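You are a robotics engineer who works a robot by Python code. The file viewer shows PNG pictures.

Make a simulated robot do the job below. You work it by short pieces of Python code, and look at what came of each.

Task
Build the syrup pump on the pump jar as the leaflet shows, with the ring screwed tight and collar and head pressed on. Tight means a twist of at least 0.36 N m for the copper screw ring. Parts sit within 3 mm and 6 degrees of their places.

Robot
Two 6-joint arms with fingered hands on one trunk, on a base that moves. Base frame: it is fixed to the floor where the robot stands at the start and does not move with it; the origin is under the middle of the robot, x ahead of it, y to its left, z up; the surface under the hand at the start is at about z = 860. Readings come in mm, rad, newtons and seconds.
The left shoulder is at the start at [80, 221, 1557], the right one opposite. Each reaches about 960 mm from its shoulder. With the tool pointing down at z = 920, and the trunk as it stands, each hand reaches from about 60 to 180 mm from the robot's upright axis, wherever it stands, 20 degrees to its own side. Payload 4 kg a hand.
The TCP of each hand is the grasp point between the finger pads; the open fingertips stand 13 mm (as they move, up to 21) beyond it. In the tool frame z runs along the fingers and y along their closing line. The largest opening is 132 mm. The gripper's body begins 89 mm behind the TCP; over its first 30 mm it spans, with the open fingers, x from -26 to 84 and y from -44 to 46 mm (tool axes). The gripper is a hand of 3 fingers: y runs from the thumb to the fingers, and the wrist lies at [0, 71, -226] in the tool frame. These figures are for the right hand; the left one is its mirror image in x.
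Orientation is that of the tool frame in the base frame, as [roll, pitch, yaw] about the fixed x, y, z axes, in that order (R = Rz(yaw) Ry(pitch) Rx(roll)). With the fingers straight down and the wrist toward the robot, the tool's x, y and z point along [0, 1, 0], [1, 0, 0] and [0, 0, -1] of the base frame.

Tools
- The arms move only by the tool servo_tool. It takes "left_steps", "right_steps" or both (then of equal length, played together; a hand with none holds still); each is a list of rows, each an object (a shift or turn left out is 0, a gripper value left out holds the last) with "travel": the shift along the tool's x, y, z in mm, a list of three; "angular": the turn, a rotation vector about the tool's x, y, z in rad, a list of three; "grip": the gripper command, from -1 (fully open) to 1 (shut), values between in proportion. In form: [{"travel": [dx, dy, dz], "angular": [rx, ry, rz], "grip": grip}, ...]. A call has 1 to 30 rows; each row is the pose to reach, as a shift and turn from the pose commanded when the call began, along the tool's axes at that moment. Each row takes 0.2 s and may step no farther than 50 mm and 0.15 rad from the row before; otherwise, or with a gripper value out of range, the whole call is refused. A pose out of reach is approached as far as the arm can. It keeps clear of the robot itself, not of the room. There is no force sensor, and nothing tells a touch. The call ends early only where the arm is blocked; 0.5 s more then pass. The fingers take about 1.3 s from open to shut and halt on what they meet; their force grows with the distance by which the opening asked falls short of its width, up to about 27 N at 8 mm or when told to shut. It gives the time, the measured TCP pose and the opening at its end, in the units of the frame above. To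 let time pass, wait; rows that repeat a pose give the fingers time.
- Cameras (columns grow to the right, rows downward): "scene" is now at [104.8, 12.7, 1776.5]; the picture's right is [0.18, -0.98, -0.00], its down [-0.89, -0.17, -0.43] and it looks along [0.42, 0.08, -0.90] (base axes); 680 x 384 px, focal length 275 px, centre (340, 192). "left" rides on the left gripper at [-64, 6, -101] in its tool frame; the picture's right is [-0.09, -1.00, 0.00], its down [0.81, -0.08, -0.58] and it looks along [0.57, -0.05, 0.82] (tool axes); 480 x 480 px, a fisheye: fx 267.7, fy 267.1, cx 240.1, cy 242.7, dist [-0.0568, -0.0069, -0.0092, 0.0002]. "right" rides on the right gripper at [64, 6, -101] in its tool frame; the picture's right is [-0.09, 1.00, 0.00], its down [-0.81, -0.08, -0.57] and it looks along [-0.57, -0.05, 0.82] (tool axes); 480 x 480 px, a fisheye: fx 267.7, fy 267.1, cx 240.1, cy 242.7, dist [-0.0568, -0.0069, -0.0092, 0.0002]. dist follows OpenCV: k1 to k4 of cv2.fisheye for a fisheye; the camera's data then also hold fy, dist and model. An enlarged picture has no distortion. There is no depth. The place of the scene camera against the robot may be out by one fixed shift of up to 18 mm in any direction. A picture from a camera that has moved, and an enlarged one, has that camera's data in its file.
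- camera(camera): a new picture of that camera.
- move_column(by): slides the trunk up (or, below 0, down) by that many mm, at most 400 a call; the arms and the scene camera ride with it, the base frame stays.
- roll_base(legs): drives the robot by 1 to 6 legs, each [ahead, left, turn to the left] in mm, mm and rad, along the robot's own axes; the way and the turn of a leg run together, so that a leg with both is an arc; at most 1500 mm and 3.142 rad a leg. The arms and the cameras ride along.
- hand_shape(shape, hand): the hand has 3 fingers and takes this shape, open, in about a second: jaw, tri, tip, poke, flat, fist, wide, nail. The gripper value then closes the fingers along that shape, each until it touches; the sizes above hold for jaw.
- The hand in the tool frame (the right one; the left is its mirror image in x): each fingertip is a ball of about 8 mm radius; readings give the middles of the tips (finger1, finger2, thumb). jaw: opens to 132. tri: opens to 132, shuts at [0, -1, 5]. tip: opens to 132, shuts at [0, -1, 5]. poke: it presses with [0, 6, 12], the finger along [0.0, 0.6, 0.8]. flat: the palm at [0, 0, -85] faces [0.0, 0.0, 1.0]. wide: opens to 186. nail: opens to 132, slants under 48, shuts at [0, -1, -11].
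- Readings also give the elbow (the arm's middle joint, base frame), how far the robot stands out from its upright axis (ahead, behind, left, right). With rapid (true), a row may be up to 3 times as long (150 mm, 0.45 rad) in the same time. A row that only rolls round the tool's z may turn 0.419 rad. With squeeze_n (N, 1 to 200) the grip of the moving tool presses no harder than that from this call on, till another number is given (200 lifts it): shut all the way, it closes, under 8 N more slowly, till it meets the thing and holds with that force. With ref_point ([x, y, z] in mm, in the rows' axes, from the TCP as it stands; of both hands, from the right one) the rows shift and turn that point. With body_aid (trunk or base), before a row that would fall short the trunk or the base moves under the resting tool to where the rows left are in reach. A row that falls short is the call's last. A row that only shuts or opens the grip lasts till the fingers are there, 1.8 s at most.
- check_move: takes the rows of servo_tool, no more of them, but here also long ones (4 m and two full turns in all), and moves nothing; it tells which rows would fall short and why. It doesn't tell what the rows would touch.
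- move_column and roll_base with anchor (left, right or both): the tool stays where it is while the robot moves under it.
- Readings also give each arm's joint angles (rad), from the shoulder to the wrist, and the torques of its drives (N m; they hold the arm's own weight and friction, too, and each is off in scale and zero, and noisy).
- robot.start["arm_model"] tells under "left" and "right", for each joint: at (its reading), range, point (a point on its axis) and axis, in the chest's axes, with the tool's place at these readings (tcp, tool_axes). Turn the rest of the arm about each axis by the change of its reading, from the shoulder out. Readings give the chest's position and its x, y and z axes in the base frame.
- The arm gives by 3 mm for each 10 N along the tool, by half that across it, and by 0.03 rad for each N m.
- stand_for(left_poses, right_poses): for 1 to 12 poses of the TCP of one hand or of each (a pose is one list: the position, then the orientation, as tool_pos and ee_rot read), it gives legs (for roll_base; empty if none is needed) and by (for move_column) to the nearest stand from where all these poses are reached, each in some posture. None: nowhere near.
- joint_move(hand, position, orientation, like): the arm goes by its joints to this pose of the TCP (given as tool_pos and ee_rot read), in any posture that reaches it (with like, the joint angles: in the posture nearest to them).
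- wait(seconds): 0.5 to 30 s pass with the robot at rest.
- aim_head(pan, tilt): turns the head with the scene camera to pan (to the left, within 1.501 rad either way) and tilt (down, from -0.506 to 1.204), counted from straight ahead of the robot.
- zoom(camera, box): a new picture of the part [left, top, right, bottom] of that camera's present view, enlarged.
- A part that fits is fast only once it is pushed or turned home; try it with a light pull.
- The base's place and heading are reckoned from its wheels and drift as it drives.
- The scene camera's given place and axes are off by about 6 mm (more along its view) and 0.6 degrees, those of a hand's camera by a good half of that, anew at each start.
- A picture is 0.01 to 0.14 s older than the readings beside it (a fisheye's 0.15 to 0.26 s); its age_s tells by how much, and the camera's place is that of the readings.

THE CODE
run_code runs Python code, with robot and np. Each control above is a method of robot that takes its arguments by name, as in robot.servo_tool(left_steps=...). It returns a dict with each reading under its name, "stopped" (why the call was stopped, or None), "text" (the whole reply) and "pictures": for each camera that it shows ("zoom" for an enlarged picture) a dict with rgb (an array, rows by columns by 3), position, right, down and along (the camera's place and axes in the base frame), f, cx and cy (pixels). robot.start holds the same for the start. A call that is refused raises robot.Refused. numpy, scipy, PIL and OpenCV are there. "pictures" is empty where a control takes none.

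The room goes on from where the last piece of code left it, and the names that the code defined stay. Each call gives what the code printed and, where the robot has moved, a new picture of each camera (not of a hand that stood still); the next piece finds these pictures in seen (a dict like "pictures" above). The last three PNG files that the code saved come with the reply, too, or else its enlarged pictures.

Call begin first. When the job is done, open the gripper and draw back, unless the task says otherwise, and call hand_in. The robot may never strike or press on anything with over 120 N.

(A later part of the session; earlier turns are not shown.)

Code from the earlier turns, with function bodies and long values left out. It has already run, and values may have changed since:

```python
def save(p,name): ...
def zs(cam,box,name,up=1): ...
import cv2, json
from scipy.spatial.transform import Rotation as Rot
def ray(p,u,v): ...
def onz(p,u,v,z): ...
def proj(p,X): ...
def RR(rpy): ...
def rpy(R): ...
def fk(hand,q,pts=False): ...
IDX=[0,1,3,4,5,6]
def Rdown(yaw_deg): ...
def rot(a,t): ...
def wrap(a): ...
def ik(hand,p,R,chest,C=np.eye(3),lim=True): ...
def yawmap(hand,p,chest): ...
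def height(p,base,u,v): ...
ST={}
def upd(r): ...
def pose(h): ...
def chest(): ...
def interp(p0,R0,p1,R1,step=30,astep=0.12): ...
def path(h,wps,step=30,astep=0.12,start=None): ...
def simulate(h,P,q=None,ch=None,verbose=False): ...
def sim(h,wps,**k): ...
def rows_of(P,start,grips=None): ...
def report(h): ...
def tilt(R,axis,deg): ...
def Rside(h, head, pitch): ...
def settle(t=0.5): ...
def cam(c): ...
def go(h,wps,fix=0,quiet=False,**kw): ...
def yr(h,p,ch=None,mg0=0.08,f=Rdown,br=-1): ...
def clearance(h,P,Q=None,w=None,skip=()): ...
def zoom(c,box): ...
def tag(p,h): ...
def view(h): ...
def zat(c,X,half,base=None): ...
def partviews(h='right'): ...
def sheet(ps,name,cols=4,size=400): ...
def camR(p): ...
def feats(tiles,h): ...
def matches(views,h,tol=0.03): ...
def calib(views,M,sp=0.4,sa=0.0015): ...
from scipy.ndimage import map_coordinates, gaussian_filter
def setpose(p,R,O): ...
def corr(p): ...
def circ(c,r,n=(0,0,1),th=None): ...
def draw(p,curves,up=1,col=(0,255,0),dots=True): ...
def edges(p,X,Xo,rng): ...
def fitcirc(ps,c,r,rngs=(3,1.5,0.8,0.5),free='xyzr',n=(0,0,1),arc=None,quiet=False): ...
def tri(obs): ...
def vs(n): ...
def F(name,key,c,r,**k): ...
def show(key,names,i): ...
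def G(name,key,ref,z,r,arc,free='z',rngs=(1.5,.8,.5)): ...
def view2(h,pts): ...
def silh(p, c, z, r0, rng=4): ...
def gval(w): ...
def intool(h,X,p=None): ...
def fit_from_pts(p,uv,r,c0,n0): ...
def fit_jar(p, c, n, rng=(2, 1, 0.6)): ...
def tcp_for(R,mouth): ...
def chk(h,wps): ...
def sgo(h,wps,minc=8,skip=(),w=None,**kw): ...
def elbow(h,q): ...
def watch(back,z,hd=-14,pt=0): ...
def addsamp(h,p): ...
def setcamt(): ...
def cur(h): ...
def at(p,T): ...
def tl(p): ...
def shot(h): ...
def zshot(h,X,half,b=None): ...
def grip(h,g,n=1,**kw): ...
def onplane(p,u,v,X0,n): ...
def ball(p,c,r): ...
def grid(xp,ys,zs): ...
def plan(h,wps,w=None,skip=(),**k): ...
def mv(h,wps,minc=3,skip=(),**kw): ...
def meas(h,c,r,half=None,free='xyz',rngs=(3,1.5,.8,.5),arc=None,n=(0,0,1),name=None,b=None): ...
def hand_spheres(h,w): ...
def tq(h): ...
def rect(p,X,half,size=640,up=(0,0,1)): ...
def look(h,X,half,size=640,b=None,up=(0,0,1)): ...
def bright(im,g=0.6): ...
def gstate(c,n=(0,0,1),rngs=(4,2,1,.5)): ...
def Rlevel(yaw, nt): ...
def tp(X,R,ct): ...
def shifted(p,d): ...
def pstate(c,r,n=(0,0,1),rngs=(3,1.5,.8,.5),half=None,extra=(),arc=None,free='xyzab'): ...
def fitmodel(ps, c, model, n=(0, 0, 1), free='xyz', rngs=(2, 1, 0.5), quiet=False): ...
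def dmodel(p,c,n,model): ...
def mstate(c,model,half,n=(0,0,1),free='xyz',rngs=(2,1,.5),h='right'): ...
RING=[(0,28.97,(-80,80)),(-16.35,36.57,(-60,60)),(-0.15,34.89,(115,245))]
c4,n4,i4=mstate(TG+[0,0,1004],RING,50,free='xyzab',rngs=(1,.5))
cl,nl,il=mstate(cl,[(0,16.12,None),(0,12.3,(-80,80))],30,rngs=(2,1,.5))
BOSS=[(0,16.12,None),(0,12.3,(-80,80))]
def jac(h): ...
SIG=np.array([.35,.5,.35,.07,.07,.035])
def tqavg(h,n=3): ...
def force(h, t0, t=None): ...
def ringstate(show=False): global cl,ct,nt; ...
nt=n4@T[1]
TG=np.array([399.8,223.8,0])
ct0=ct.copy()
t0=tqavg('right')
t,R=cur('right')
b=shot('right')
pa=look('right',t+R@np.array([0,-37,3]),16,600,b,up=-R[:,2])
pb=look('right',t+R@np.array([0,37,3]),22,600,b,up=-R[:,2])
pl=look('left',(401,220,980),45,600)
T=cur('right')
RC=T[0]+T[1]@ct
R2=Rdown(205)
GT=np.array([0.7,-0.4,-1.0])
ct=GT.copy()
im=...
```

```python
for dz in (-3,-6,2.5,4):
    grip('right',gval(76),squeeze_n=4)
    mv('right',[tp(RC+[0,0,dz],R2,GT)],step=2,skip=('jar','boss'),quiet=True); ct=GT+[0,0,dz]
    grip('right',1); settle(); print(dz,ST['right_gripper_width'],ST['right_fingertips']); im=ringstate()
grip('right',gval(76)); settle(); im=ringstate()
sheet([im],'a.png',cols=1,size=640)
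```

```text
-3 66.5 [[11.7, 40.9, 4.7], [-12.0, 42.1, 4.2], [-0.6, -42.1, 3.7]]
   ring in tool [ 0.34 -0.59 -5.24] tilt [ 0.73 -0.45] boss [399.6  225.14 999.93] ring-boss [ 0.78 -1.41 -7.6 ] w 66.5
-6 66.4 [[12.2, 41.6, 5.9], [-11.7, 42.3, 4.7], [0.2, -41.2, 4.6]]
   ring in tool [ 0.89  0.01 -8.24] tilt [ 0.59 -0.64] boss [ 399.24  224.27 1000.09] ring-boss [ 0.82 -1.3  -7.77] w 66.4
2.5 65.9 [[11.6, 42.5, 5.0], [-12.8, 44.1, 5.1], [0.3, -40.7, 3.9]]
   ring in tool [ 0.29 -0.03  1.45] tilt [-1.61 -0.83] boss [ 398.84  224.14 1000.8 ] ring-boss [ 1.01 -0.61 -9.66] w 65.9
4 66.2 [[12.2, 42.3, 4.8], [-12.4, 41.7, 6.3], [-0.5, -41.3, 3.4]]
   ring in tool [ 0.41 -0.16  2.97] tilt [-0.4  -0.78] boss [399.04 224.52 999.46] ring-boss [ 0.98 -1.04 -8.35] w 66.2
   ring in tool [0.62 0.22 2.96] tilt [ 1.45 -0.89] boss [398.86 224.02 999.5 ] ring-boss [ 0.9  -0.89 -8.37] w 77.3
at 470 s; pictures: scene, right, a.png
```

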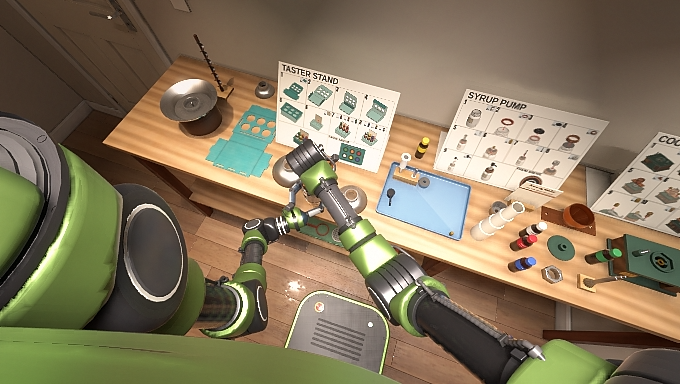

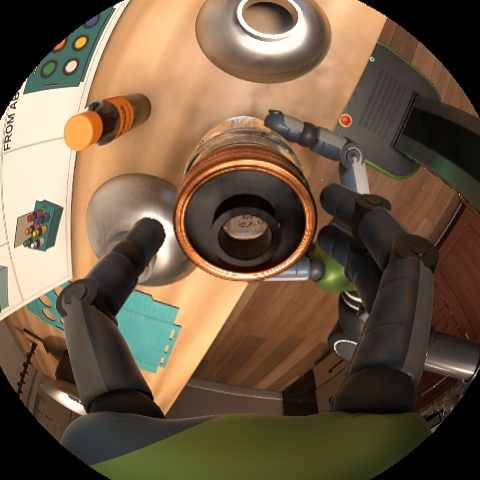

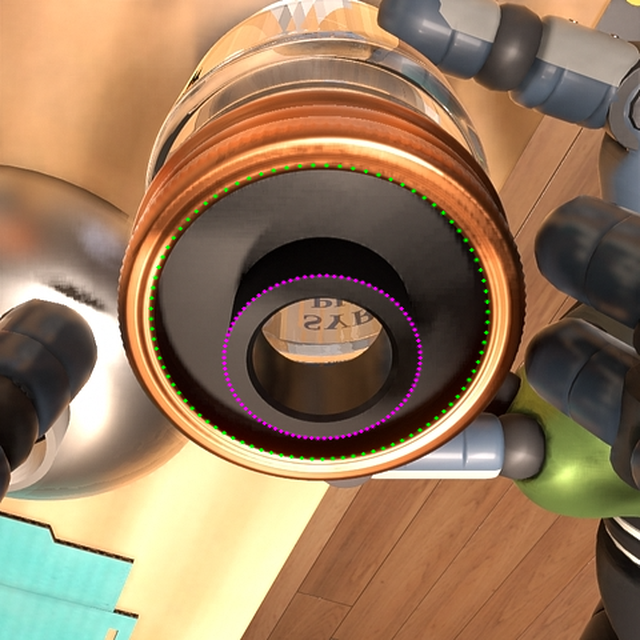

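```python
def wrench(h,t0,t=None):
    t=tq(h) if t is None else t; Jm=jac(h)/SIG[:,None]; pr=np.diag([1/8,1/8,1/8,1/0.5,1/0.5,1/1.5])
    return -np.linalg.lstsq(np.vstack([Jm,pr]),np.r_[(t-t0)/SIG,np.zeros(6)],rcond=None)[0]
def gray(p): return cv2.cvtColor(p['rgb'],cv2.COLOR_RGB2GRAY).astype(np.float32)
LBOX={'bgL':[45,70,135,160],'bgR':[350,90,440,180],'label':[165,245,255,335]}
def lpatch(): return {k:zoom('left',b) for k,b in LBOX.items()}
def lshift(ref,new):
    out={}
    for k in ref:
        a,b=gray(ref[k]),gray(new[k]); w=cv2.createHanningWindow(a.shape[::-1],cv2.CV_32F)
        (dx,dy),_=cv2.phaseCorrelate(a-a.mean(),b-b.mean(),w); p=ref[k]; H,W=a.shape
        d0=ray(p,W/2,H/2); d1=ray(p,W/2+dx,H/2+dy); out[k]=np.degrees(wrap(np.arctan2(d1[1],d1[0])-np.arctan2(d0[1],d0[0])))
    return {k:round(float(v),2) for k,v in out.items()}
AX=np.array([400.0,223.8]); GT=np.array([0.6,-0.3,-5.5]); zr=991.2
tL0=tqavg('left',5); LREF=lpatch()
def turn_to(yaw,z,astep=0.09):
    T=cur('right'); y0=np.degrees(np.arctan2(T[1][1,1],T[1][0,1]))%360; z0=(T[0]+T[1]@GT)[2]; n=max(1,int(np.ceil(abs(np.radians(yaw-y0))/astep)))
    mv('right',[tp(np.r_[AX,z0+(z-z0)*s],Rdown(y0+(yaw-y0)*s),GT) for s in np.arange(1,n+1)/n],step=10,astep=0.14,skip=('jar','boss'),quiet=True)
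def twist(n=1):
    t=tqavg('left',n); w=wrench('left',tL0,t); s=lshift(LREF,lpatch()); print('   left wrench',w,'view turn',s); return w,s
turn_to(208,zr); ct=GT.copy(); grip('right',1,squeeze_n=14); settle(); im=ringstate(); twist()
for yaw in range(198,157,-10):
    turn_to(yaw,zr-0.8-(208-yaw)*0.012); print(yaw,tq('right')); im=ringstate(); w,s=twist()
    if abs(w[5])>0.3: break
pl=look('left',(401,220,980),45,700); sheet([im,pl],'a.png',cols=2,size=700)
```

```text
ring in tool [ 0.82 -0.22 -6.4 ] tilt [ 0.93 -0.67] boss [399.12 224.77 999.99] ring-boss [ 0.92 -1.21 -7.89] w 64.1
   left wrench [-0.49 -0.18  0.59  0.06  0.09  0.02] view turn {'bgL': 0.0, 'bgR': 0.0, 'label': -0.01}
198 [ 0.16 16.76  6.69  0.33  0.57  0.51]
   ring in tool [ 0.95  0.1  -6.8 ] tilt [ 0.33 -0.64] boss [399.18 224.64 999.53] ring-boss [ 0.55 -1.3  -7.95] w 61.1
   left wrench [-0.41  0.86  0.25 -0.01  0.03 -0.01] view turn {'bgL': 0.04, 'bgR': 0.08, 'label': 0.16}
188 [-0.88 15.57  5.62  0.43  0.22  0.47]
   ring in tool [ 0.8  -0.01 -6.19] tilt [-1.17 -1.18] boss [399.34 224.63 999.8 ] ring-boss [ 0.41 -1.07 -8.95] w 61.1
   left wrench [-0.35  1.13  0.03 -0.06 -0.05 -0.06] view turn {'bgL': 0.04, 'bgR': 0.12, 'label': 0.29}
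178 [-0.39 18.37  7.28  0.07  0.39  0.49]
   ring in tool [ 0.9   0.08 -6.23] tilt [-0.46 -1.64] boss [399.22 224.5  999.83] ring-boss [ 0.39 -0.98 -9.06] w 61.1
   left wrench [-0.42  1.79  1.02  0.1   0.23  0.11] view turn {'bgL': 0.04, 'bgR': 0.09, 'label': 0.37}
168 [-0.24 17.45  6.79  0.25  0.37  0.6 ]
   ring in tool [ 0.77 -0.18 -6.08] tilt [-0.09 -1.42] boss [399.39 224.8  999.68] ring-boss [ 0.46 -1.15 -9.18] w 61.1
   left wrench [-0.42  2.29  0.16  0.03  0.15  0.06] view turn {'bgL': -0.03, 'bgR': 0.08, 'label': 0.53}
158 [-0.26 20.03  7.29  0.03  0.33  0.62]
   ring in tool [ 0.6  -0.21 -5.68] tilt [-0.26 -1.46] boss [399.55 225.01 999.43] ring-boss [ 0.36 -1.18 -9.44] w 61.1
   left wrench [-0.71  2.68  0.17 -0.04  0.12  0.08] view turn {'bgL': -0.07, 'bgR': 0.05, 'label': 0.54}
at 482 s; pictures: scene, right, a.png
```

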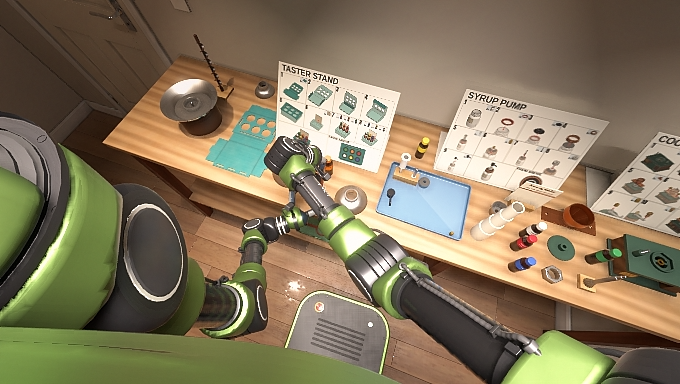

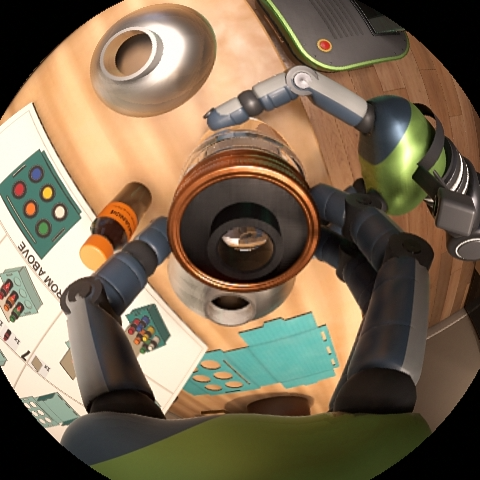

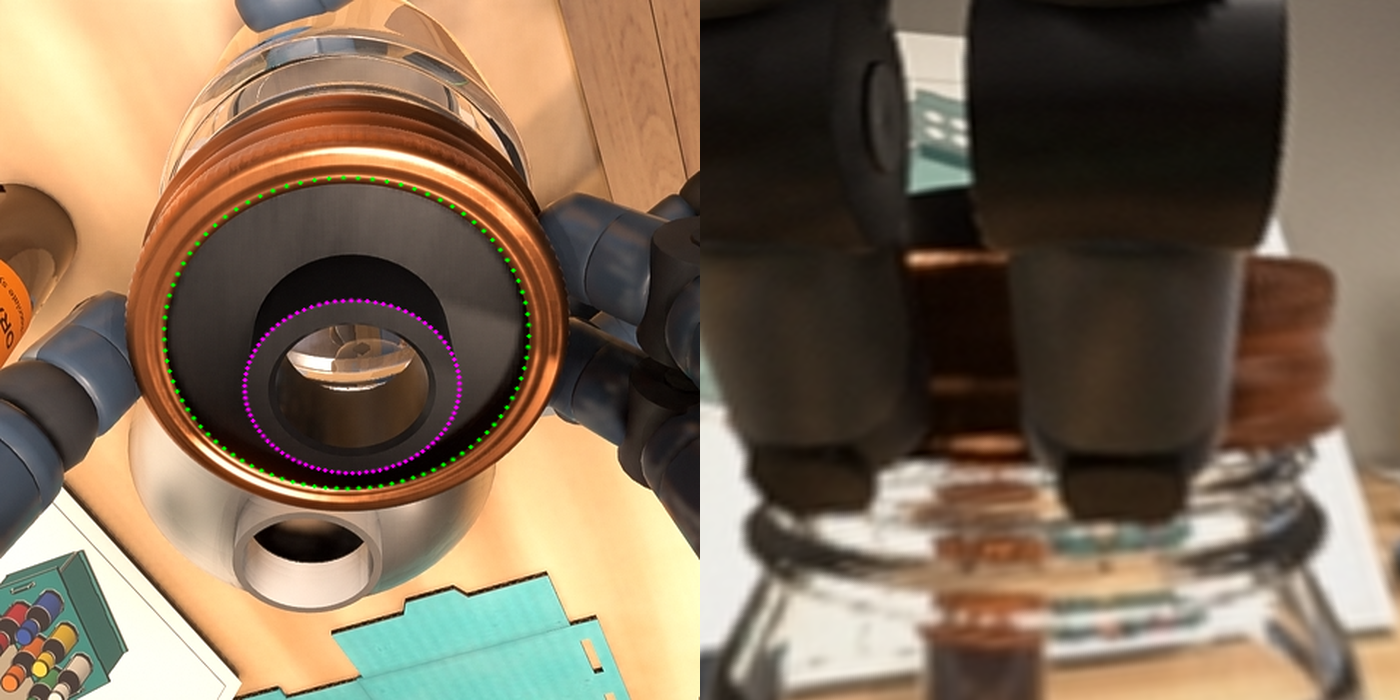

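```python
for yaw in range(148,117,-10):
    turn_to(yaw,zr-0.8-(208-yaw)*0.016); print(yaw,tq('right')); im=ringstate(); w,s=twist()
    if abs(w[5])>0.3: break
grip('right',gval(78)); settle(); im=ringstate(); twist()
turn_to(165,zr-1.5); im=ringstate()
turn_to(208,zr-1.5); im=ringstate()
pl=look('left',(401,220,980),45,700); sheet([im,pl],'a.png',cols=2,size=700)
```

```text
148 [-0.32 18.68  5.98  0.25  0.08  0.5 ]
   ring in tool [ 0.52 -0.38 -5.69] tilt [-1.01 -1.82] boss [399.67 224.71 999.7 ] ring-boss [  0.43  -0.88 -10.08] w 61.1
   left wrench [-0.73  3.23 -0.64 -0.    0.02 -0.15] view turn {'bgL': 0.04, 'bgR': 0.12, 'label': 0.57}
138 [ 0.6  20.18  6.86 -0.2  -0.08  0.42]
   ring in tool [ 0.4  -0.32 -5.4 ] tilt [-1.14 -1.63] boss [399.82 224.8  999.38] ring-boss [  0.33  -0.86 -10.2 ] w 61.1
   left wrench [-0.24  2.52 -0.09  0.02  0.15 -0.05] view turn {'bgL': 0.05, 'bgR': 0.11, 'label': 0.6}
128 [ 0.06 21.22  6.1   0.01  0.1   0.55]
   ring in tool [ 0.34 -0.37 -5.38] tilt [-1.18 -1.18] boss [399.97 224.81 999.34] ring-boss [  0.28  -0.91 -10.35] w 61.1
   left wrench [ 0.02  2.33 -0.51 -0.05  0.1   0.06] view turn {'bgL': 0.02, 'bgR': 0.07, 'label': 0.6}
118 [-0.46 21.83  6.16 -0.08  0.24  0.59]
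   ring in tool [ 0.26 -0.42 -5.16] tilt [-1.68 -1.16] boss [399.94 224.64 999.48] ring-boss [  0.42  -0.78 -10.87] w 61.1
   left wrench [0.39 2.1  0.36 0.15 0.31 0.27] view turn {'bgL': 0.02, 'bgR': 0.05, 'label': 0.61}
   ring in tool [ 0.66 -1.45 -3.96] tilt [-1.82 -4.19] boss [399.19 222.41 999.36] ring-boss [  1.3    0.34 -11.94] w 77.4
   left wrench [-0.49  0.4  -0.71  0.13  0.1   0.06] view turn {'bgL': 0.12, 'bgR': 0.07, 'label': 0.46}
   ring in tool [ 1.16 -1.26 -4.96] tilt [-0.07 -2.12] boss [400.4  223.92 999.55] ring-boss [  0.38  -0.91 -10.38] w 77.4
   ring in tool [ 0.9  -0.68 -3.74] tilt [-0.82 -5.33] boss [399.73 225.32 999.96] ring-boss [  0.75  -1.61 -12.01] w 77.4
at 496 s; pictures: scene, right, a.png
```

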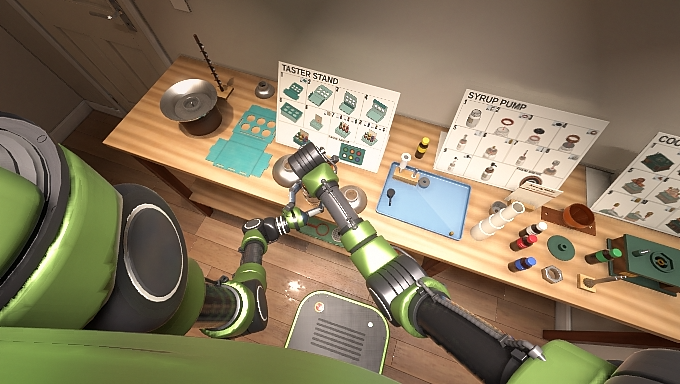

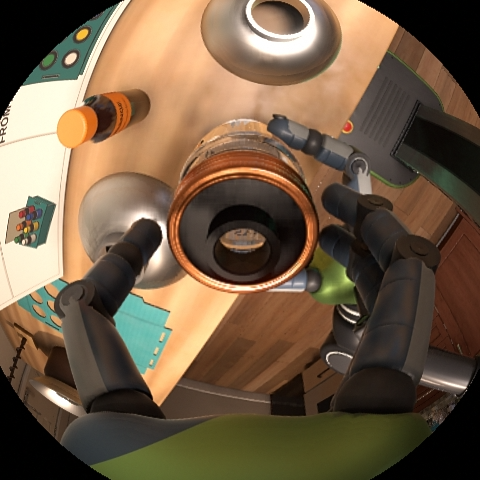

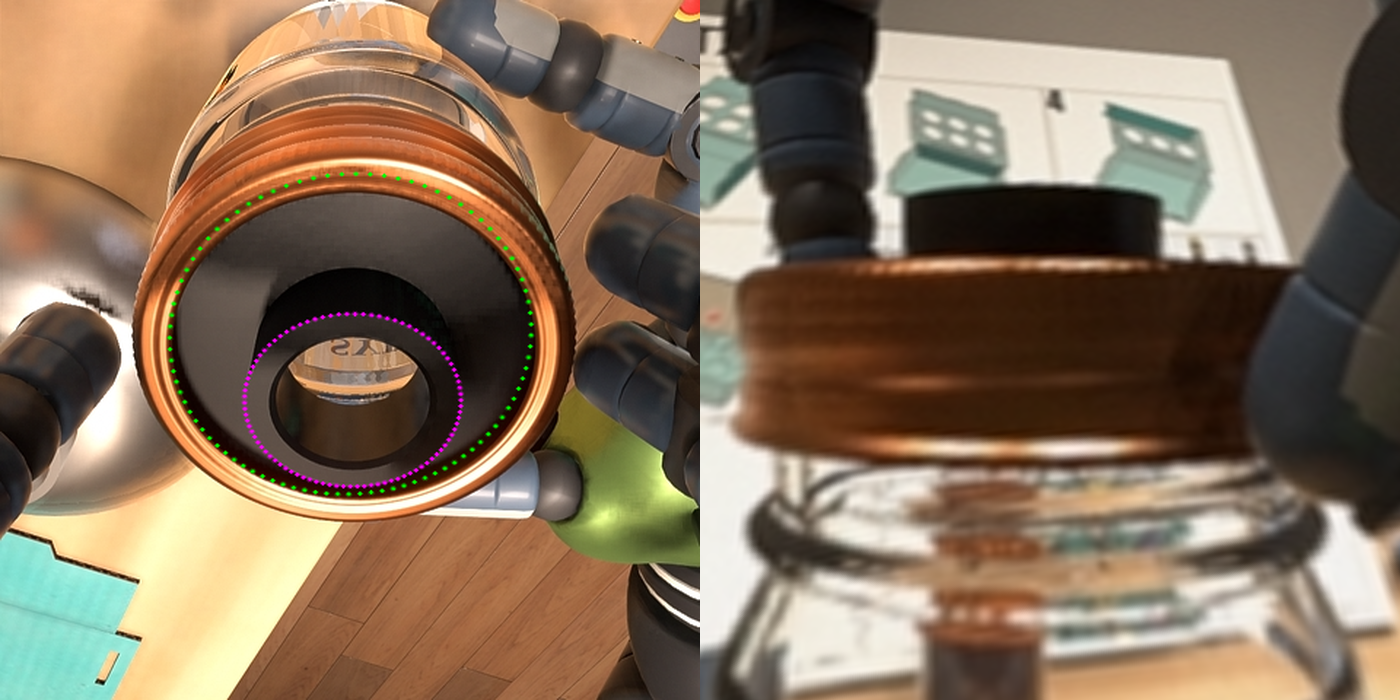

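```python
RZ=[-10.6]
def ringstate():
    global cl,ct
    T=cur('right'); p=zshot('right',np.r_[AX,cl[2]+RZ[-1]],48)
    cl,_=fitmodel([p],cl,BOSS,(0,0,1),'xyz',(2.5,1,.5),quiet=True)
    c,n=fitmodel([p],cl+[0.4,-0.9,RZ[-1]],RING,(-0.005,-0.015,1),'xyz',(1.2,.8,.5),quiet=True); ct=intool('right',c,T); RZ.append(c[2]-cl[2])
    print(f"   ring in tool {ct} boss {cl} ring-boss {c-cl} w {ST['right_gripper_width']}")
    return draw(p,[circ(c,28.97,n),circ(cl,16.12)])
AX=np.array([400.2,223.9])
im=ringstate(); zr=cl[2]+RZ[-1]; print(zr)
turn_to(208,zr); grip('right',1,squeeze_n=16); settle(); im=ringstate(); twist()
for yaw in range(198,117,-10):
    turn_to(yaw,zr-0.5-(208-yaw)*0.018); print(yaw,tq('right')); im=ringstate(); w,s=twist(2)
    if abs(w[5])>0.35 or abs(s['bgL'])>0.35: break
pl=look('left',(401,220,980),45,700); sheet([im,pl],'a.png',cols=2,size=700)
```

```text
ring in tool [ 0.44 -0.91 -5.95] boss [ 399.77  225.29 1000.02] ring-boss [ 0.7  -1.06 -9.87] w 77.4
990.1484627214109
   ring in tool [ 0.98 -0.43 -5.08] boss [399.86 224.58 999.78] ring-boss [  0.63  -0.95 -10.05] w 63.8
   left wrench [-0.51 -0.39 -0.61  0.12  0.13  0.1 ] view turn {'bgL': 0.05, 'bgR': 0.04, 'label': 0.5}
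198 [ 0.61 15.08  6.29 -0.13 -0.03  0.23]
   ring in tool [ 0.87 -0.02 -6.04] boss [399.63 224.8  999.43] ring-boss [ 0.38 -1.24 -9.43] w 61.0
   left wrench [-0.17 -0.56 -1.68  0.04 -0.   -0.03] view turn {'bgL': 0.14, 'bgR': 0.13, 'label': 0.54}
188 [ 0.2  14.4   5.86  0.18 -0.25  0.36]
   ring in tool [ 1.05  0.13 -6.1 ] boss [399.69 224.7  999.59] ring-boss [ 0.15 -1.3  -9.71] w 60.9
   left wrench [-0.29 -0.82 -1.17  0.11  0.09  0.06] view turn {'bgL': 0.16, 'bgR': 0.19, 'label': 0.55}
178 [ 0.61 16.21  5.47  0.11 -0.04  0.39]
   ring in tool [ 1.17  0.27 -6.25] boss [399.65 224.82 999.52] ring-boss [-0.04 -1.47 -9.66] w 60.9
   left wrench [-0.33  0.36 -1.7   0.05  0.05 -0.02] view turn {'bgL': 0.12, 'bgR': 0.15, 'label': 0.59}
168 [-0.15 16.38  5.65  0.25  0.06  0.48]
   ring in tool [ 0.69 -0.2  -5.47] boss [399.82 225.07 999.31] ring-boss [  0.26  -1.24 -10.41] w 60.9
   left wrench [-0.66  1.24 -1.33  0.09  0.1   0.05] view turn {'bgL': 0.08, 'bgR': 0.15, 'label': 0.68}
158 [ 0.57 17.37  5.83 -0.01 -0.08  0.42]
   ring in tool [ 1.1   0.15 -5.97] boss [399.76 225.03 999.37] ring-boss [ -0.17  -1.43 -10.15] w 60.9
   left wrench [-0.15  0.86 -1.63  0.06  0.06  0.01] view turn {'bgL': 0.11, 'bgR': 0.13, 'label': 0.64}
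148 [-0.07 17.36  5.46  0.11  0.01  0.5 ]
   ring in tool [ 0.11 -0.09 -5.04] boss [399.99 225.06 999.36] ring-boss [  0.29  -0.64 -11.25] w 60.9
   left wrench [-0.13  1.91 -1.5   0.06  0.07 -0.03] view turn {'bgL': 0.11, 'bgR': 0.14, 'label': 0.72}
138 [-0.27 18.3   5.15  0.26  0.06  0.56]
   ring in tool [ 1.16 -0.08 -6.06] boss [400.   224.92 999.41] ring-boss [ -0.33  -1.29 -10.46] w 60.9
   left wrench [ 0.02  2.09 -1.35  0.03  0.09  0.01] view turn {'bgL': 0.09, 'bgR': 0.13, 'label': 0.85}
128 [-0.04 19.06  5.02  0.32  0.14  0.5 ]
   ring in tool [-0.04 -0.25 -4.95] boss [400.22 224.99 999.3 ] ring-boss [  0.45  -0.66 -11.64] w 60.9
   left wrench [ 0.02  2.58 -1.37  0.05  0.09 -0.02] view turn {'bgL': 0.08, 'bgR': 0.12, 'label': 0.98}
118 [ 1.12 19.95  4.85 -0.19  0.01  0.65]
   ring in tool [-0.01 -0.17 -4.98] boss [400.14 224.92 999.38] ring-boss [  0.54  -0.62 -11.88] w 60.9
   left wrench [ 1.22  0.98 -1.24  0.1   0.14  0.07] view turn {'bgL': 0.14, 'bgR': 0.1, 'label': 0.92}
at 516 s; pictures: scene, right, a.png
```

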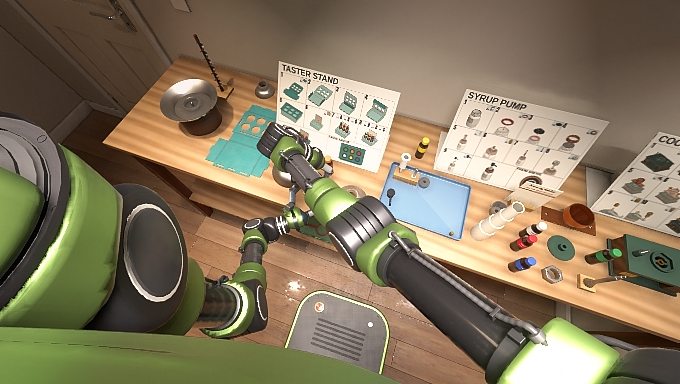

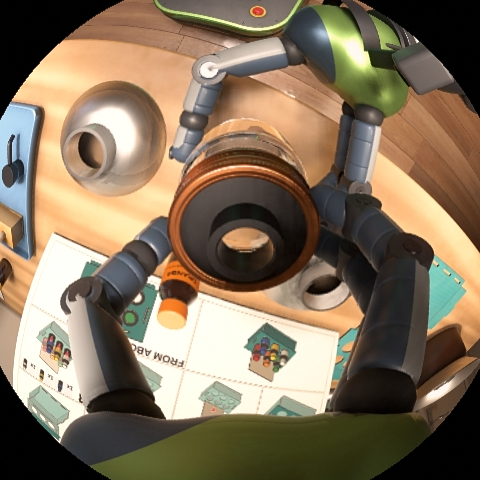

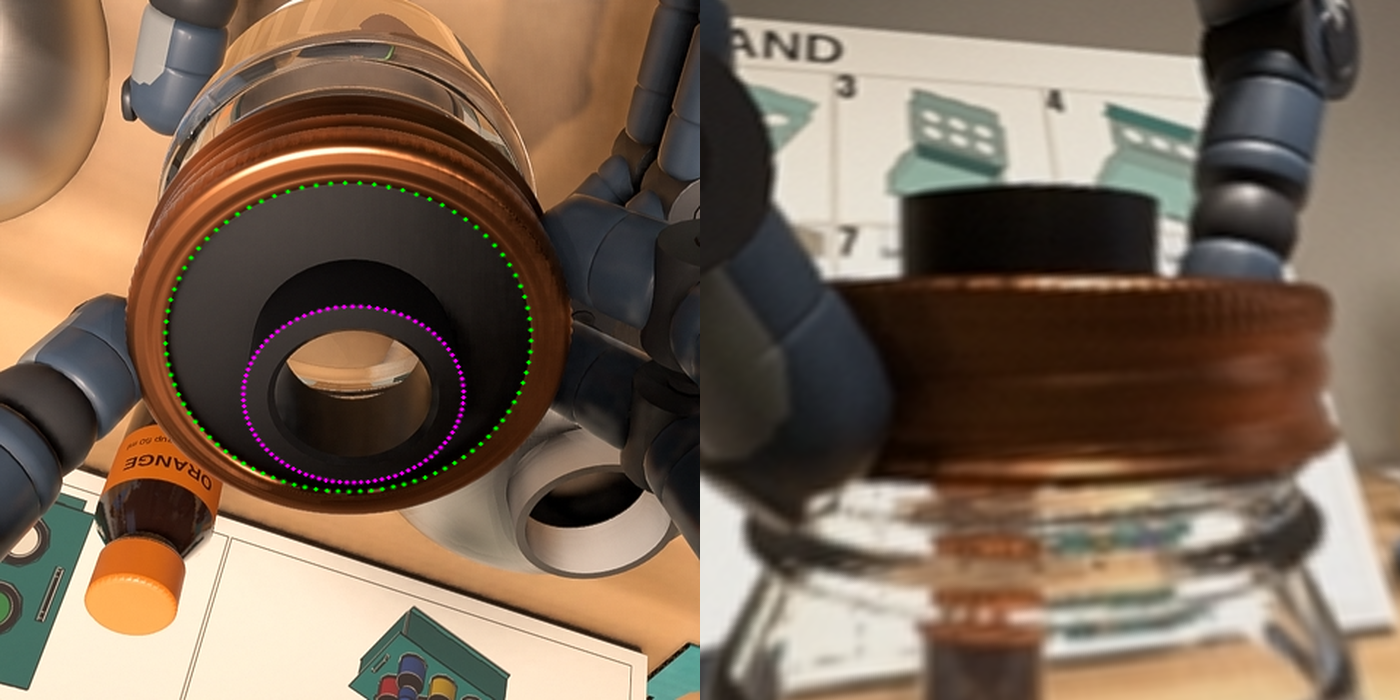

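```python
def ringtop():
    p=look('left',(401,220,980),45,700); g=gaussian_filter(p['rgb'].astype(np.float32),(1,4,0))
    red=g[...,0]-g[...,2]; col=red[:,300:380].mean(1); i=215+np.argmax(col[215:330]>0.5*(col[215:330].max())); 
    lum=g.sum(2)[:,190:225].mean(1); j=430+np.argmax(np.gradient(lum)[430:520]); return int(i),int(j),p
print(ringtop()[:2])
grip('right',gval(78)); settle(); print(ringtop()[:2])
zr=999.6-11.5
turn_to(165,zr); turn_to(210,zr); RZ.append(-11.4); im=ringstate(); 
grip('right',1,squeeze_n=20); settle(); im=ringstate(); twist()
for yaw in range(200,115,-7):
    turn_to(yaw,zr-0.3-(210-yaw)*0.0167); print(yaw,tq('right'),ST['right_gripper_width'],ringtop()[:2]); w,s=twist(2)
    if abs(w[5])>0.35 or abs(s['bgL'])>0.4: break
im=ringstate()
pl=look('left',(401,220,980),45,700); sheet([im,pl],'a.png',cols=2,size=700)
```

```text
(273, 485)
(274, 486)
   ring in tool [-0.37 -1.3  -6.27] boss [ 399.84  226.34 1000.12] ring-boss [  0.74  -1.1  -11.25] w 76.8
   ring in tool [-0.39 -0.18 -7.06] boss [ 399.44  225.77 1001.04] ring-boss [  0.16  -1.06 -11.39] w 63.8
   left wrench [-1.14 -0.4  -0.29  0.09 -0.    0.03] view turn {'bgL': 0.04, 'bgR': 0.03, 'label': 1.47}
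200 [ 0.22 14.83  5.81  0.24  0.    0.35] 63.8 (278, 489)
   left wrench [-0.7  -0.87 -0.45  0.08  0.06  0.09] view turn {'bgL': 0.12, 'bgR': 0.15, 'label': 1.59}
193 [ 0.66 17.1   6.77  0.04  0.12  0.36] 63.8 (278, 492)
   left wrench [-0.92  0.25 -0.5  -0.03 -0.01 -0.1 ] view turn {'bgL': 0.09, 'bgR': 0.14, 'label': 1.61}
186 [-0.22 16.96  6.98  0.14  0.18  0.38] 63.8 (215, 492)
   left wrench [-1.12  0.05  0.13  0.08  0.13  0.07] view turn {'bgL': 0.07, 'bgR': 0.13, 'label': 1.61}
179 [ 0.28 17.75  7.07 -0.24  0.27  0.36] 63.6 (225, 492)
   left wrench [ 0.07 -0.19 -0.6   0.04  0.09  0.07] view turn {'bgL': 0.1, 'bgR': 0.11, 'label': 1.66}
172 [ 0.59 18.65  6.68 -0.05  0.32  0.51] 63.6 (232, 519)
   left wrench [-0.13  1.21 -0.25 -0.    0.1   0.09] view turn {'bgL': 0.03, 'bgR': 0.09, 'label': 1.54}
165 [ 0.79 18.23  7.79 -0.29  0.28  0.47] 63.6 (283, 516)
   left wrench [ 0.7   1.12 -0.59 -0.03  0.05  0.03] view turn {'bgL': 0.06, 'bgR': 0.1, 'label': 1.54}
158 [ 0.63 19.65  7.11 -0.4   0.35  0.56] 63.6 (240, 519)
   left wrench [ 0.77  1.64 -0.4  -0.02  0.09 -0.02] view turn {'bgL': 0.06, 'bgR': 0.08, 'label': 1.59}
151 [ 1.2  19.88  7.45 -0.51  0.07  0.45] 63.6 (222, 498)
   left wrench [ 1.25  1.08 -0.87 -0.02  0.03 -0.05] view turn {'bgL': 0.1, 'bgR': 0.09, 'label': 1.54}
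144 [ 1.11 20.27  6.76 -0.42  0.19  0.52] 63.6 (215, 499)
   left wrench [ 1.31  1.56 -0.62 -0.04  0.04 -0.03] view turn {'bgL': 0.08, 'bgR': 0.08, 'label': 1.54}
137 [ 0.69 20.31  6.98 -0.52  0.16  0.55] 63.6 (285, 519)
   left wrench [ 1.92  1.37 -0.66 -0.06  0.05 -0.01] view turn {'bgL': 0.11, 'bgR': 0.06, 'label': 1.54}
130 [ 1.99 21.39  6.39 -0.41  0.03  0.58] 63.6 (287, 515)
   left wrench [ 1.67  1.2  -0.3   0.02  0.11  0.07] view turn {'bgL': 0.14, 'bgR': 0.09, 'label': 1.55}
123 [ 1.31 21.66  6.33 -0.59  0.07  0.6 ] 63.6 (288, 499)
   left wrench [ 2.67  1.51 -0.64 -0.09  0.04 -0.06] view turn {'bgL': 0.08, 'bgR': 0.02, 'label': 1.54}
116 [ 1.28 21.62  6.57 -0.57  0.16  0.71] 63.6 (288, 498)
   left wrench [ 2.96  1.05 -0.37 -0.03  0.11  0.05] view turn {'bgL': 0.12, 'bgR': 0.04, 'label': 1.55}
   ring in tool [-0.61 -0.3  -8.84] boss [401.88 225.67 999.93] ring-boss [ -0.59  -1.24 -10.37] w 63.6
at 551 s; pictures: scene, a.png
```

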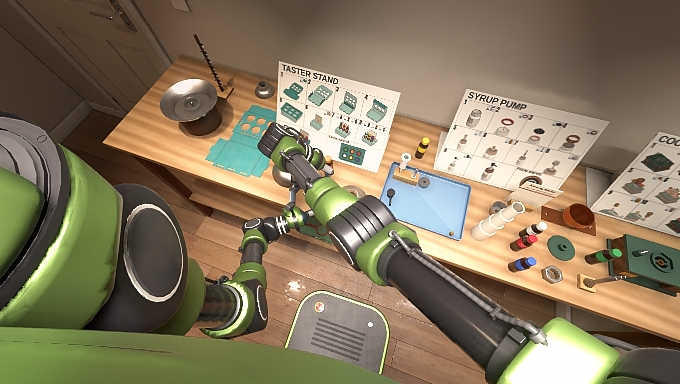

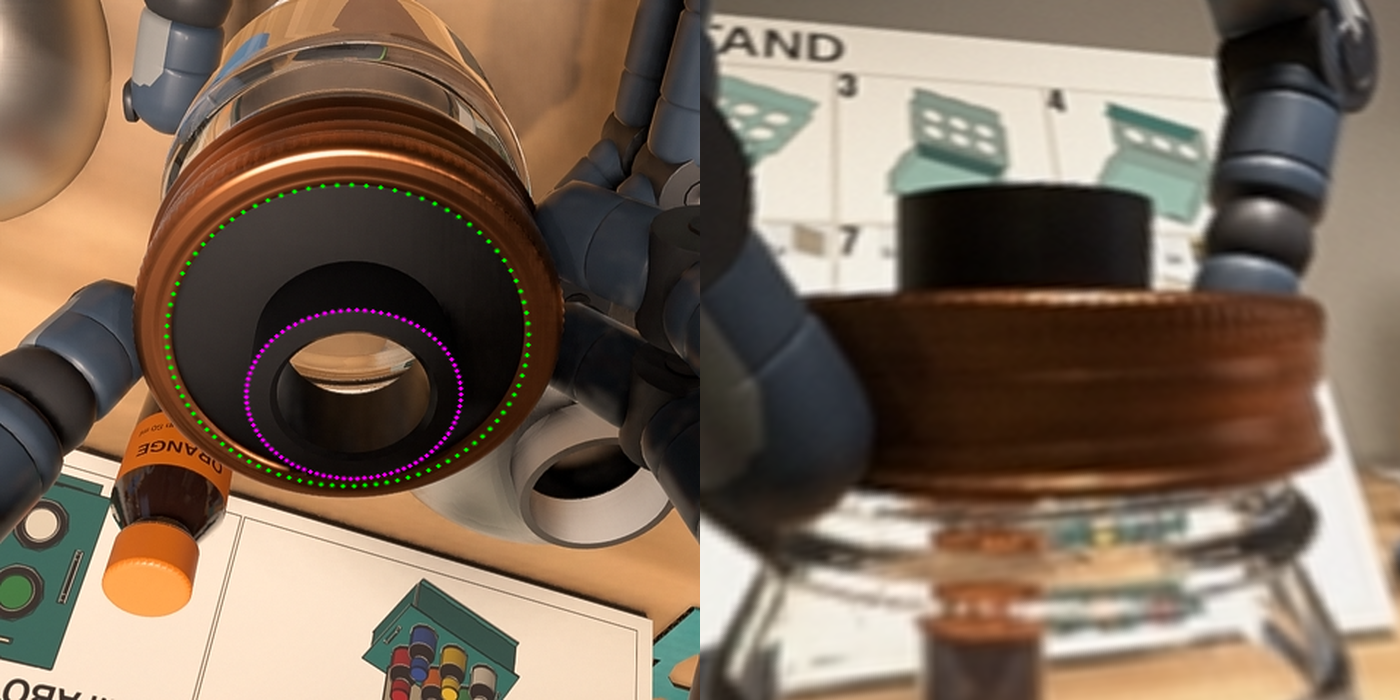

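```python
grip('right',gval(78)); settle(); print(ringtop()[:2]); twist()
zr=999.6-12.3
turn_to(165,zr); im=ringstate(); b1=cl.copy(); turn_to(210,zr); RZ.append(-12.4); im=ringstate(); 
AX=(b1[:2]+cl[:2])/2+[0.4,-0.9]; zr=cl[2]-12.5; print(AX,zr); turn_to(210,zr)
grip('right',1,squeeze_n=22); settle(); im=ringstate(); twist()
for yaw in range(203,115,-7):
    turn_to(yaw,zr-0.3-(210-yaw)*0.015); print(yaw,tq('right'),ST['right_gripper_width'],ringtop()[:2]); w,s=twist(2)
    if abs(w[5])>0.3 or abs(s['bgL'])>0.35: break
im=ringstate()
pl=look('left',(401,220,980),45,700); sheet([im,pl],'a.png',cols=2,size=700)
```

```text
(293, 504)
   left wrench [ 0.81 -0.8  -0.86  0.1   0.04  0.09] view turn {'bgL': 0.14, 'bgR': 0.07, 'label': 1.47}
   ring in tool [-0.06  0.04 -7.75] boss [400.28 225.91 999.77] ring-boss [ -0.24  -1.28 -10.22] w 77.6
   ring in tool [-1.5  -1.21 -4.84] boss [399.95 227.25 999.51] ring-boss [ -0.01  -1.07 -12.87] w 77.6
[400.52 225.68] 987.0052810884746
   ring in tool [-0.1   0.21 -6.21] boss [ 399.5   227.21 1000.4 ] ring-boss [  0.22  -1.18 -12.68] w 63.6
   left wrench [ 0.75 -0.4  -0.4   0.11  0.16  0.19] view turn {'bgL': -0.0, 'bgR': -0.03, 'label': 1.21}
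203 [ 1.72 17.28  7.24 -0.35  0.35  0.31] 63.7 (295, 481)
   left wrench [ 0.33  0.31 -1.43  0.07 -0.01 -0.14] view turn {'bgL': 0.14, 'bgR': 0.13, 'label': 1.24}
196 [ 1.16 17.28  7.67 -0.29  0.46  0.31] 63.7 (295, 482)
   left wrench [ 0.94  0.31 -0.92  0.07  0.08  0.07] view turn {'bgL': 0.11, 'bgR': 0.11, 'label': 1.3}
189 [ 0.4  16.37  7.86 -0.13  0.15  0.37] 63.7 (295, 486)
   left wrench [-0.19  0.29 -0.32  0.1   0.06  0.11] view turn {'bgL': 0.12, 'bgR': 0.16, 'label': 1.33}
182 [ 0.2  18.66  7.28 -0.08  0.5   0.53] 63.7 (247, 488)
   left wrench [ 0.42  2.14 -0.28 -0.02  0.05  0.01] view turn {'bgL': 0.03, 'bgR': 0.1, 'label': 1.36}
175 [ 0.5  19.16  7.29 -0.29  0.52  0.51] 63.7 (251, 519)
   left wrench [0.23 2.47 0.14 0.06 0.19 0.  ] view turn {'bgL': 0.03, 'bgR': 0.09, 'label': 1.36}
168 [ 0.1  20.14  7.01 -0.15  0.6   0.66] 63.6 (301, 506)
   left wrench [ 0.8   2.54 -0.22 -0.06  0.1   0.02] view turn {'bgL': -0.0, 'bgR': 0.07, 'label': 1.36}
161 [-0.09 20.38  7.53 -0.06  0.42  0.63] 63.6 (300, 515)
   left wrench [ 0.44  2.72 -0.12 -0.05  0.07  0.01] view turn {'bgL': 0.04, 'bgR': 0.11, 'label': 1.22}
154 [ 0.09 20.32  7.34  0.07  0.32  0.74] 63.7 (245, 518)
   left wrench [ 0.65  2.9  -0.54 -0.06  0.03 -0.04] view turn {'bgL': 0.11, 'bgR': 0.2, 'label': 1.29}
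147 [-0.32 21.3   7.53  0.18  0.31  0.92] 63.6 (239, 518)
   left wrench [-0.04  3.79 -0.27 -0.03  0.16 -0.14] view turn {'bgL': 0.31, 'bgR': 0.53, 'label': 1.58}
140 [ 0.48 21.53  6.85 -0.21  0.19  1.12] 63.7 (292, 457)
   left wrench [ 0.86  3.75 -0.5   0.01  0.23 -0.34] view turn {'bgL': -1.94, 'bgR': 0.86, 'label': 1.84}
   ring in tool [-0.   -0.83 -5.34] boss [401.36 226.74 999.59] ring-boss [ -0.05  -0.94 -14.09] w 63.7
at 581 s; pictures: scene, right, a.png
```

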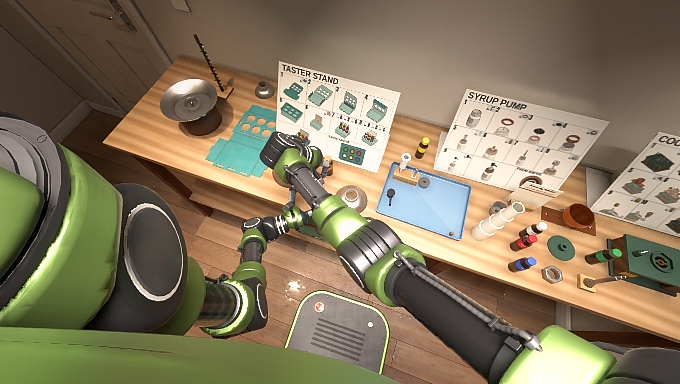

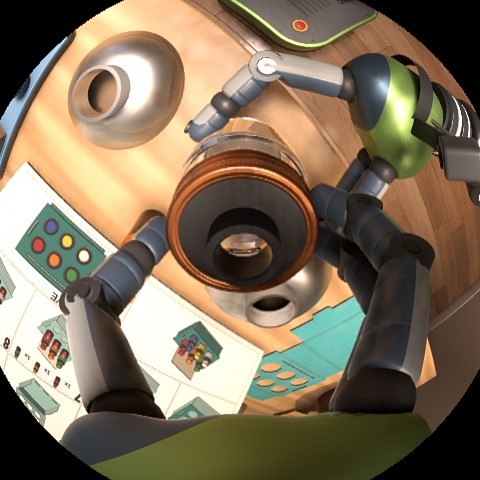

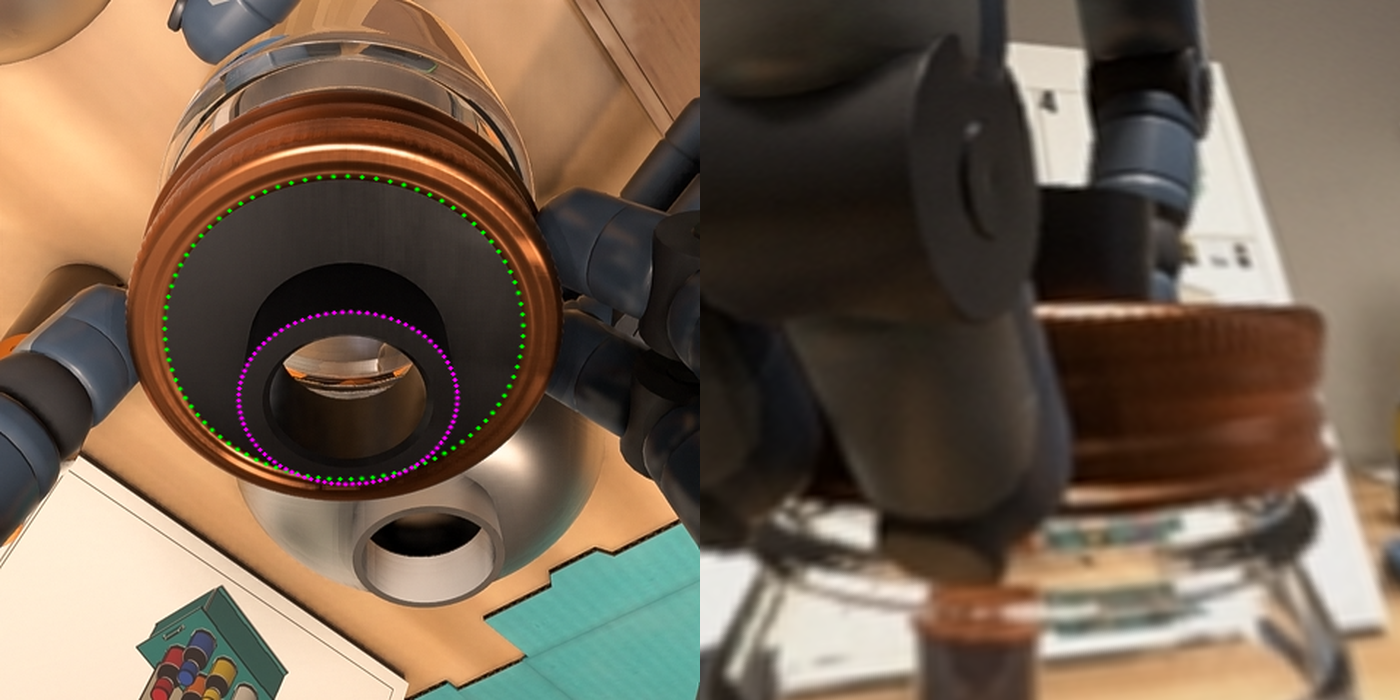

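```python
zc=(cur('right')[0]+cur('right')[1]@GT)[2]
for yaw in (137,134,131,128):
    turn_to(yaw,zc); tr=tqavg('right',3); print(yaw,tr,ST['right_gripper_width'],np.degrees(rpy(pose('right')[1]))[2]+270-yaw); w,s=twist(4)
    est=np.radians(s['bgR']-0.1)/0.03; print('   by the left hand yielding',round(est,2),'by right wrist drive',round((tr[5]-0.70)/0.77,2))
    if est>0.68 or -w[5]>0.62: break
report('left')
im=ringstate()
pl=look('left',(401,220,980),45,700); sheet([im,pl],'a.png',cols=2,size=700)
```

```text
137 [ 0.96 21.73  7.26 -0.19 -0.25  1.05] 63.7 1.1051155608844851
   left wrench [ 0.52  1.93 -0.49 -0.04  0.13 -0.55] view turn {'bgL': -1.62, 'bgR': 1.17, 'label': 1.95}
   by the left hand yielding 0.62 by right wrist drive 0.46
134 [ 0.73 21.21  7.14  0.03 -0.23  1.09] 63.4 1.412213923769599
   left wrench [ 0.33  2.2  -0.56 -0.03  0.16 -0.56] view turn {'bgL': -1.54, 'bgR': 1.24, 'label': 2.02}
   by the left hand yielding 0.66 by right wrist drive 0.5
131 [ 0.96 21.3   6.41 -0.06 -0.19  1.22] 63.4 1.6620165071417148
   left wrench [ 0.35  2.34 -0.57 -0.    0.18 -0.61] view turn {'bgL': -1.43, 'bgR': 1.36, 'label': 2.14}
   by the left hand yielding 0.73 by right wrist drive 0.68
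left: pos [397.8 221.6 921.4] rpy [-115.79   89.73 -131.32] w 70.1 q [ 0.57 -0.12  1.01  1.59 -1.55 -0.68] err [ 0.25  0.24 -0.6 ] [-0.21  0.18 -1.53]
   ring in tool [ 1.13 -1.09 -5.33] boss [400.59 225.61 999.66] ring-boss [  0.04  -0.88 -14.17] w 63.4
at 592 s; pictures: scene, right, a.png
```

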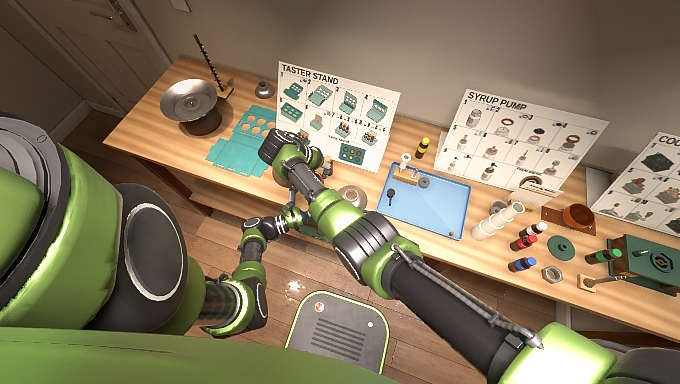

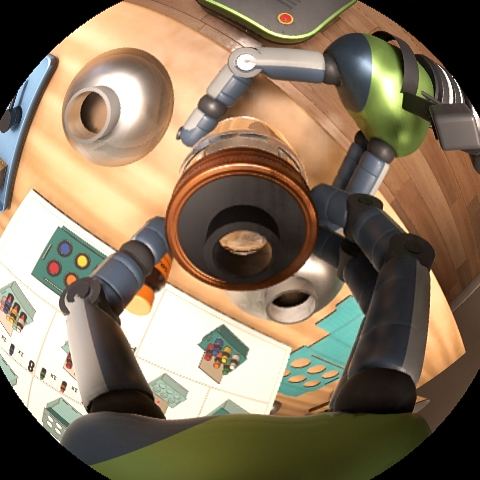

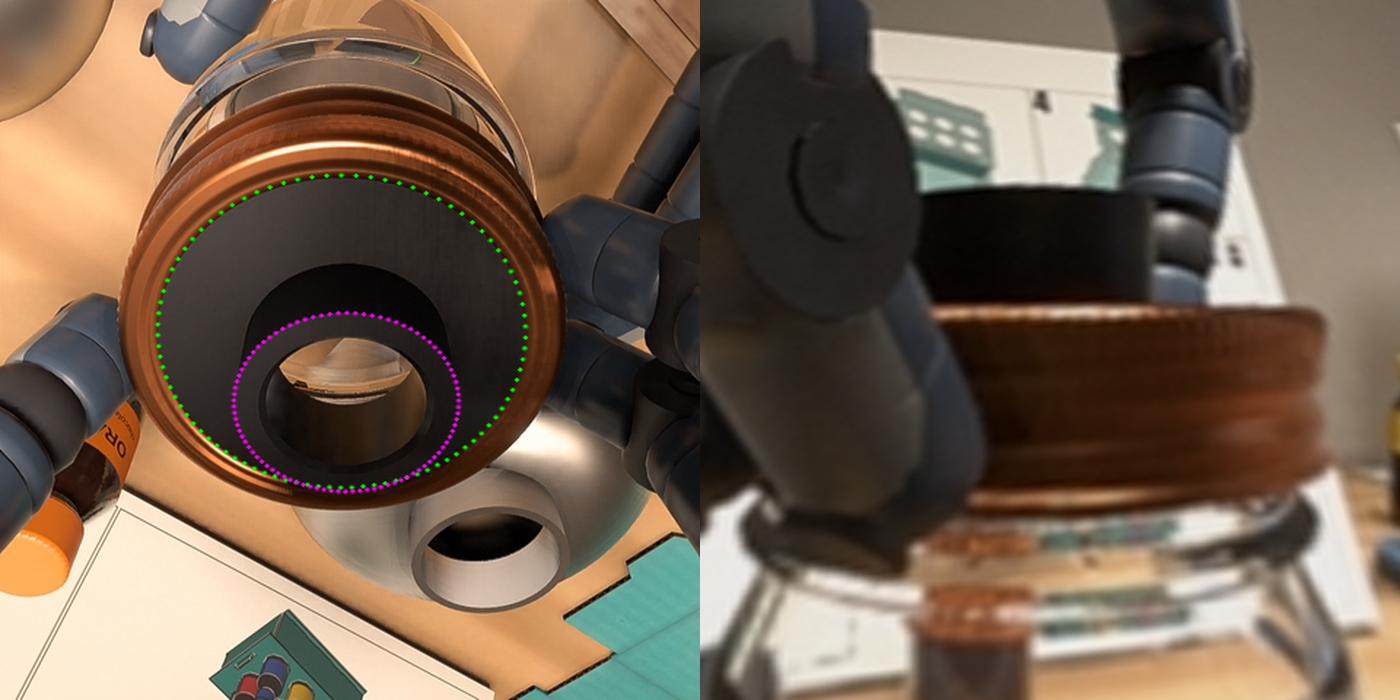

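```python
grip('right',gval(78)); settle(); twist(2)
T=cur('right')
mv('right',[(T[0]+[0,0,25],T[1]),(T[0]+[0,0,45],Rdown(180))],skip=('jar','boss'),step=10)
grip('right',gval(60),squeeze_n=200)
cl,_,il=mstate(cl,BOSS,48,rngs=(3,1.5,.5))
c,n,ir=mstate(cl+[0,-0.9,-13.6],RING,48,free='xyzab',rngs=(1.2,.8,.5)); print(c-cl)
pl=look('left',(401,221,980),45,700); print(ringtop()[:2]); sheet([ir,pl],'a.png',cols=2,size=700)
```

```text
left wrench [-0.16 -0.15 -0.35  0.13  0.12  0.07] view turn {'bgL': 0.15, 'bgR': 0.08, 'label': 0.56}
right: pos [ 401.6  222.6 1024.8] rpy [-179.85   -0.34  -90.36] w 76.6 q [-0.93  0.49  1.25 -0.57 -1.33 -2.18] err [ 0.83 -3.7  -0.36] [-0.34 -0.15 -0.35]
fit [399.44 226.04 999.03] tilt [0. 0.] med 0.06 115
  in tool [ 0.25  1.33 26.12] [ 0.  0. -1.] w 59.8
fit [399.74 225.61 982.55] tilt [ 0.26 -2.22] med 0.05 83
  in tool [ 0.68  1.03 42.61] [ 0.04 -0.   -1.  ] w 59.8
[  0.3   -0.43 -16.49]
(306, 519)
at 599 s; pictures: scene, right, a.png
```

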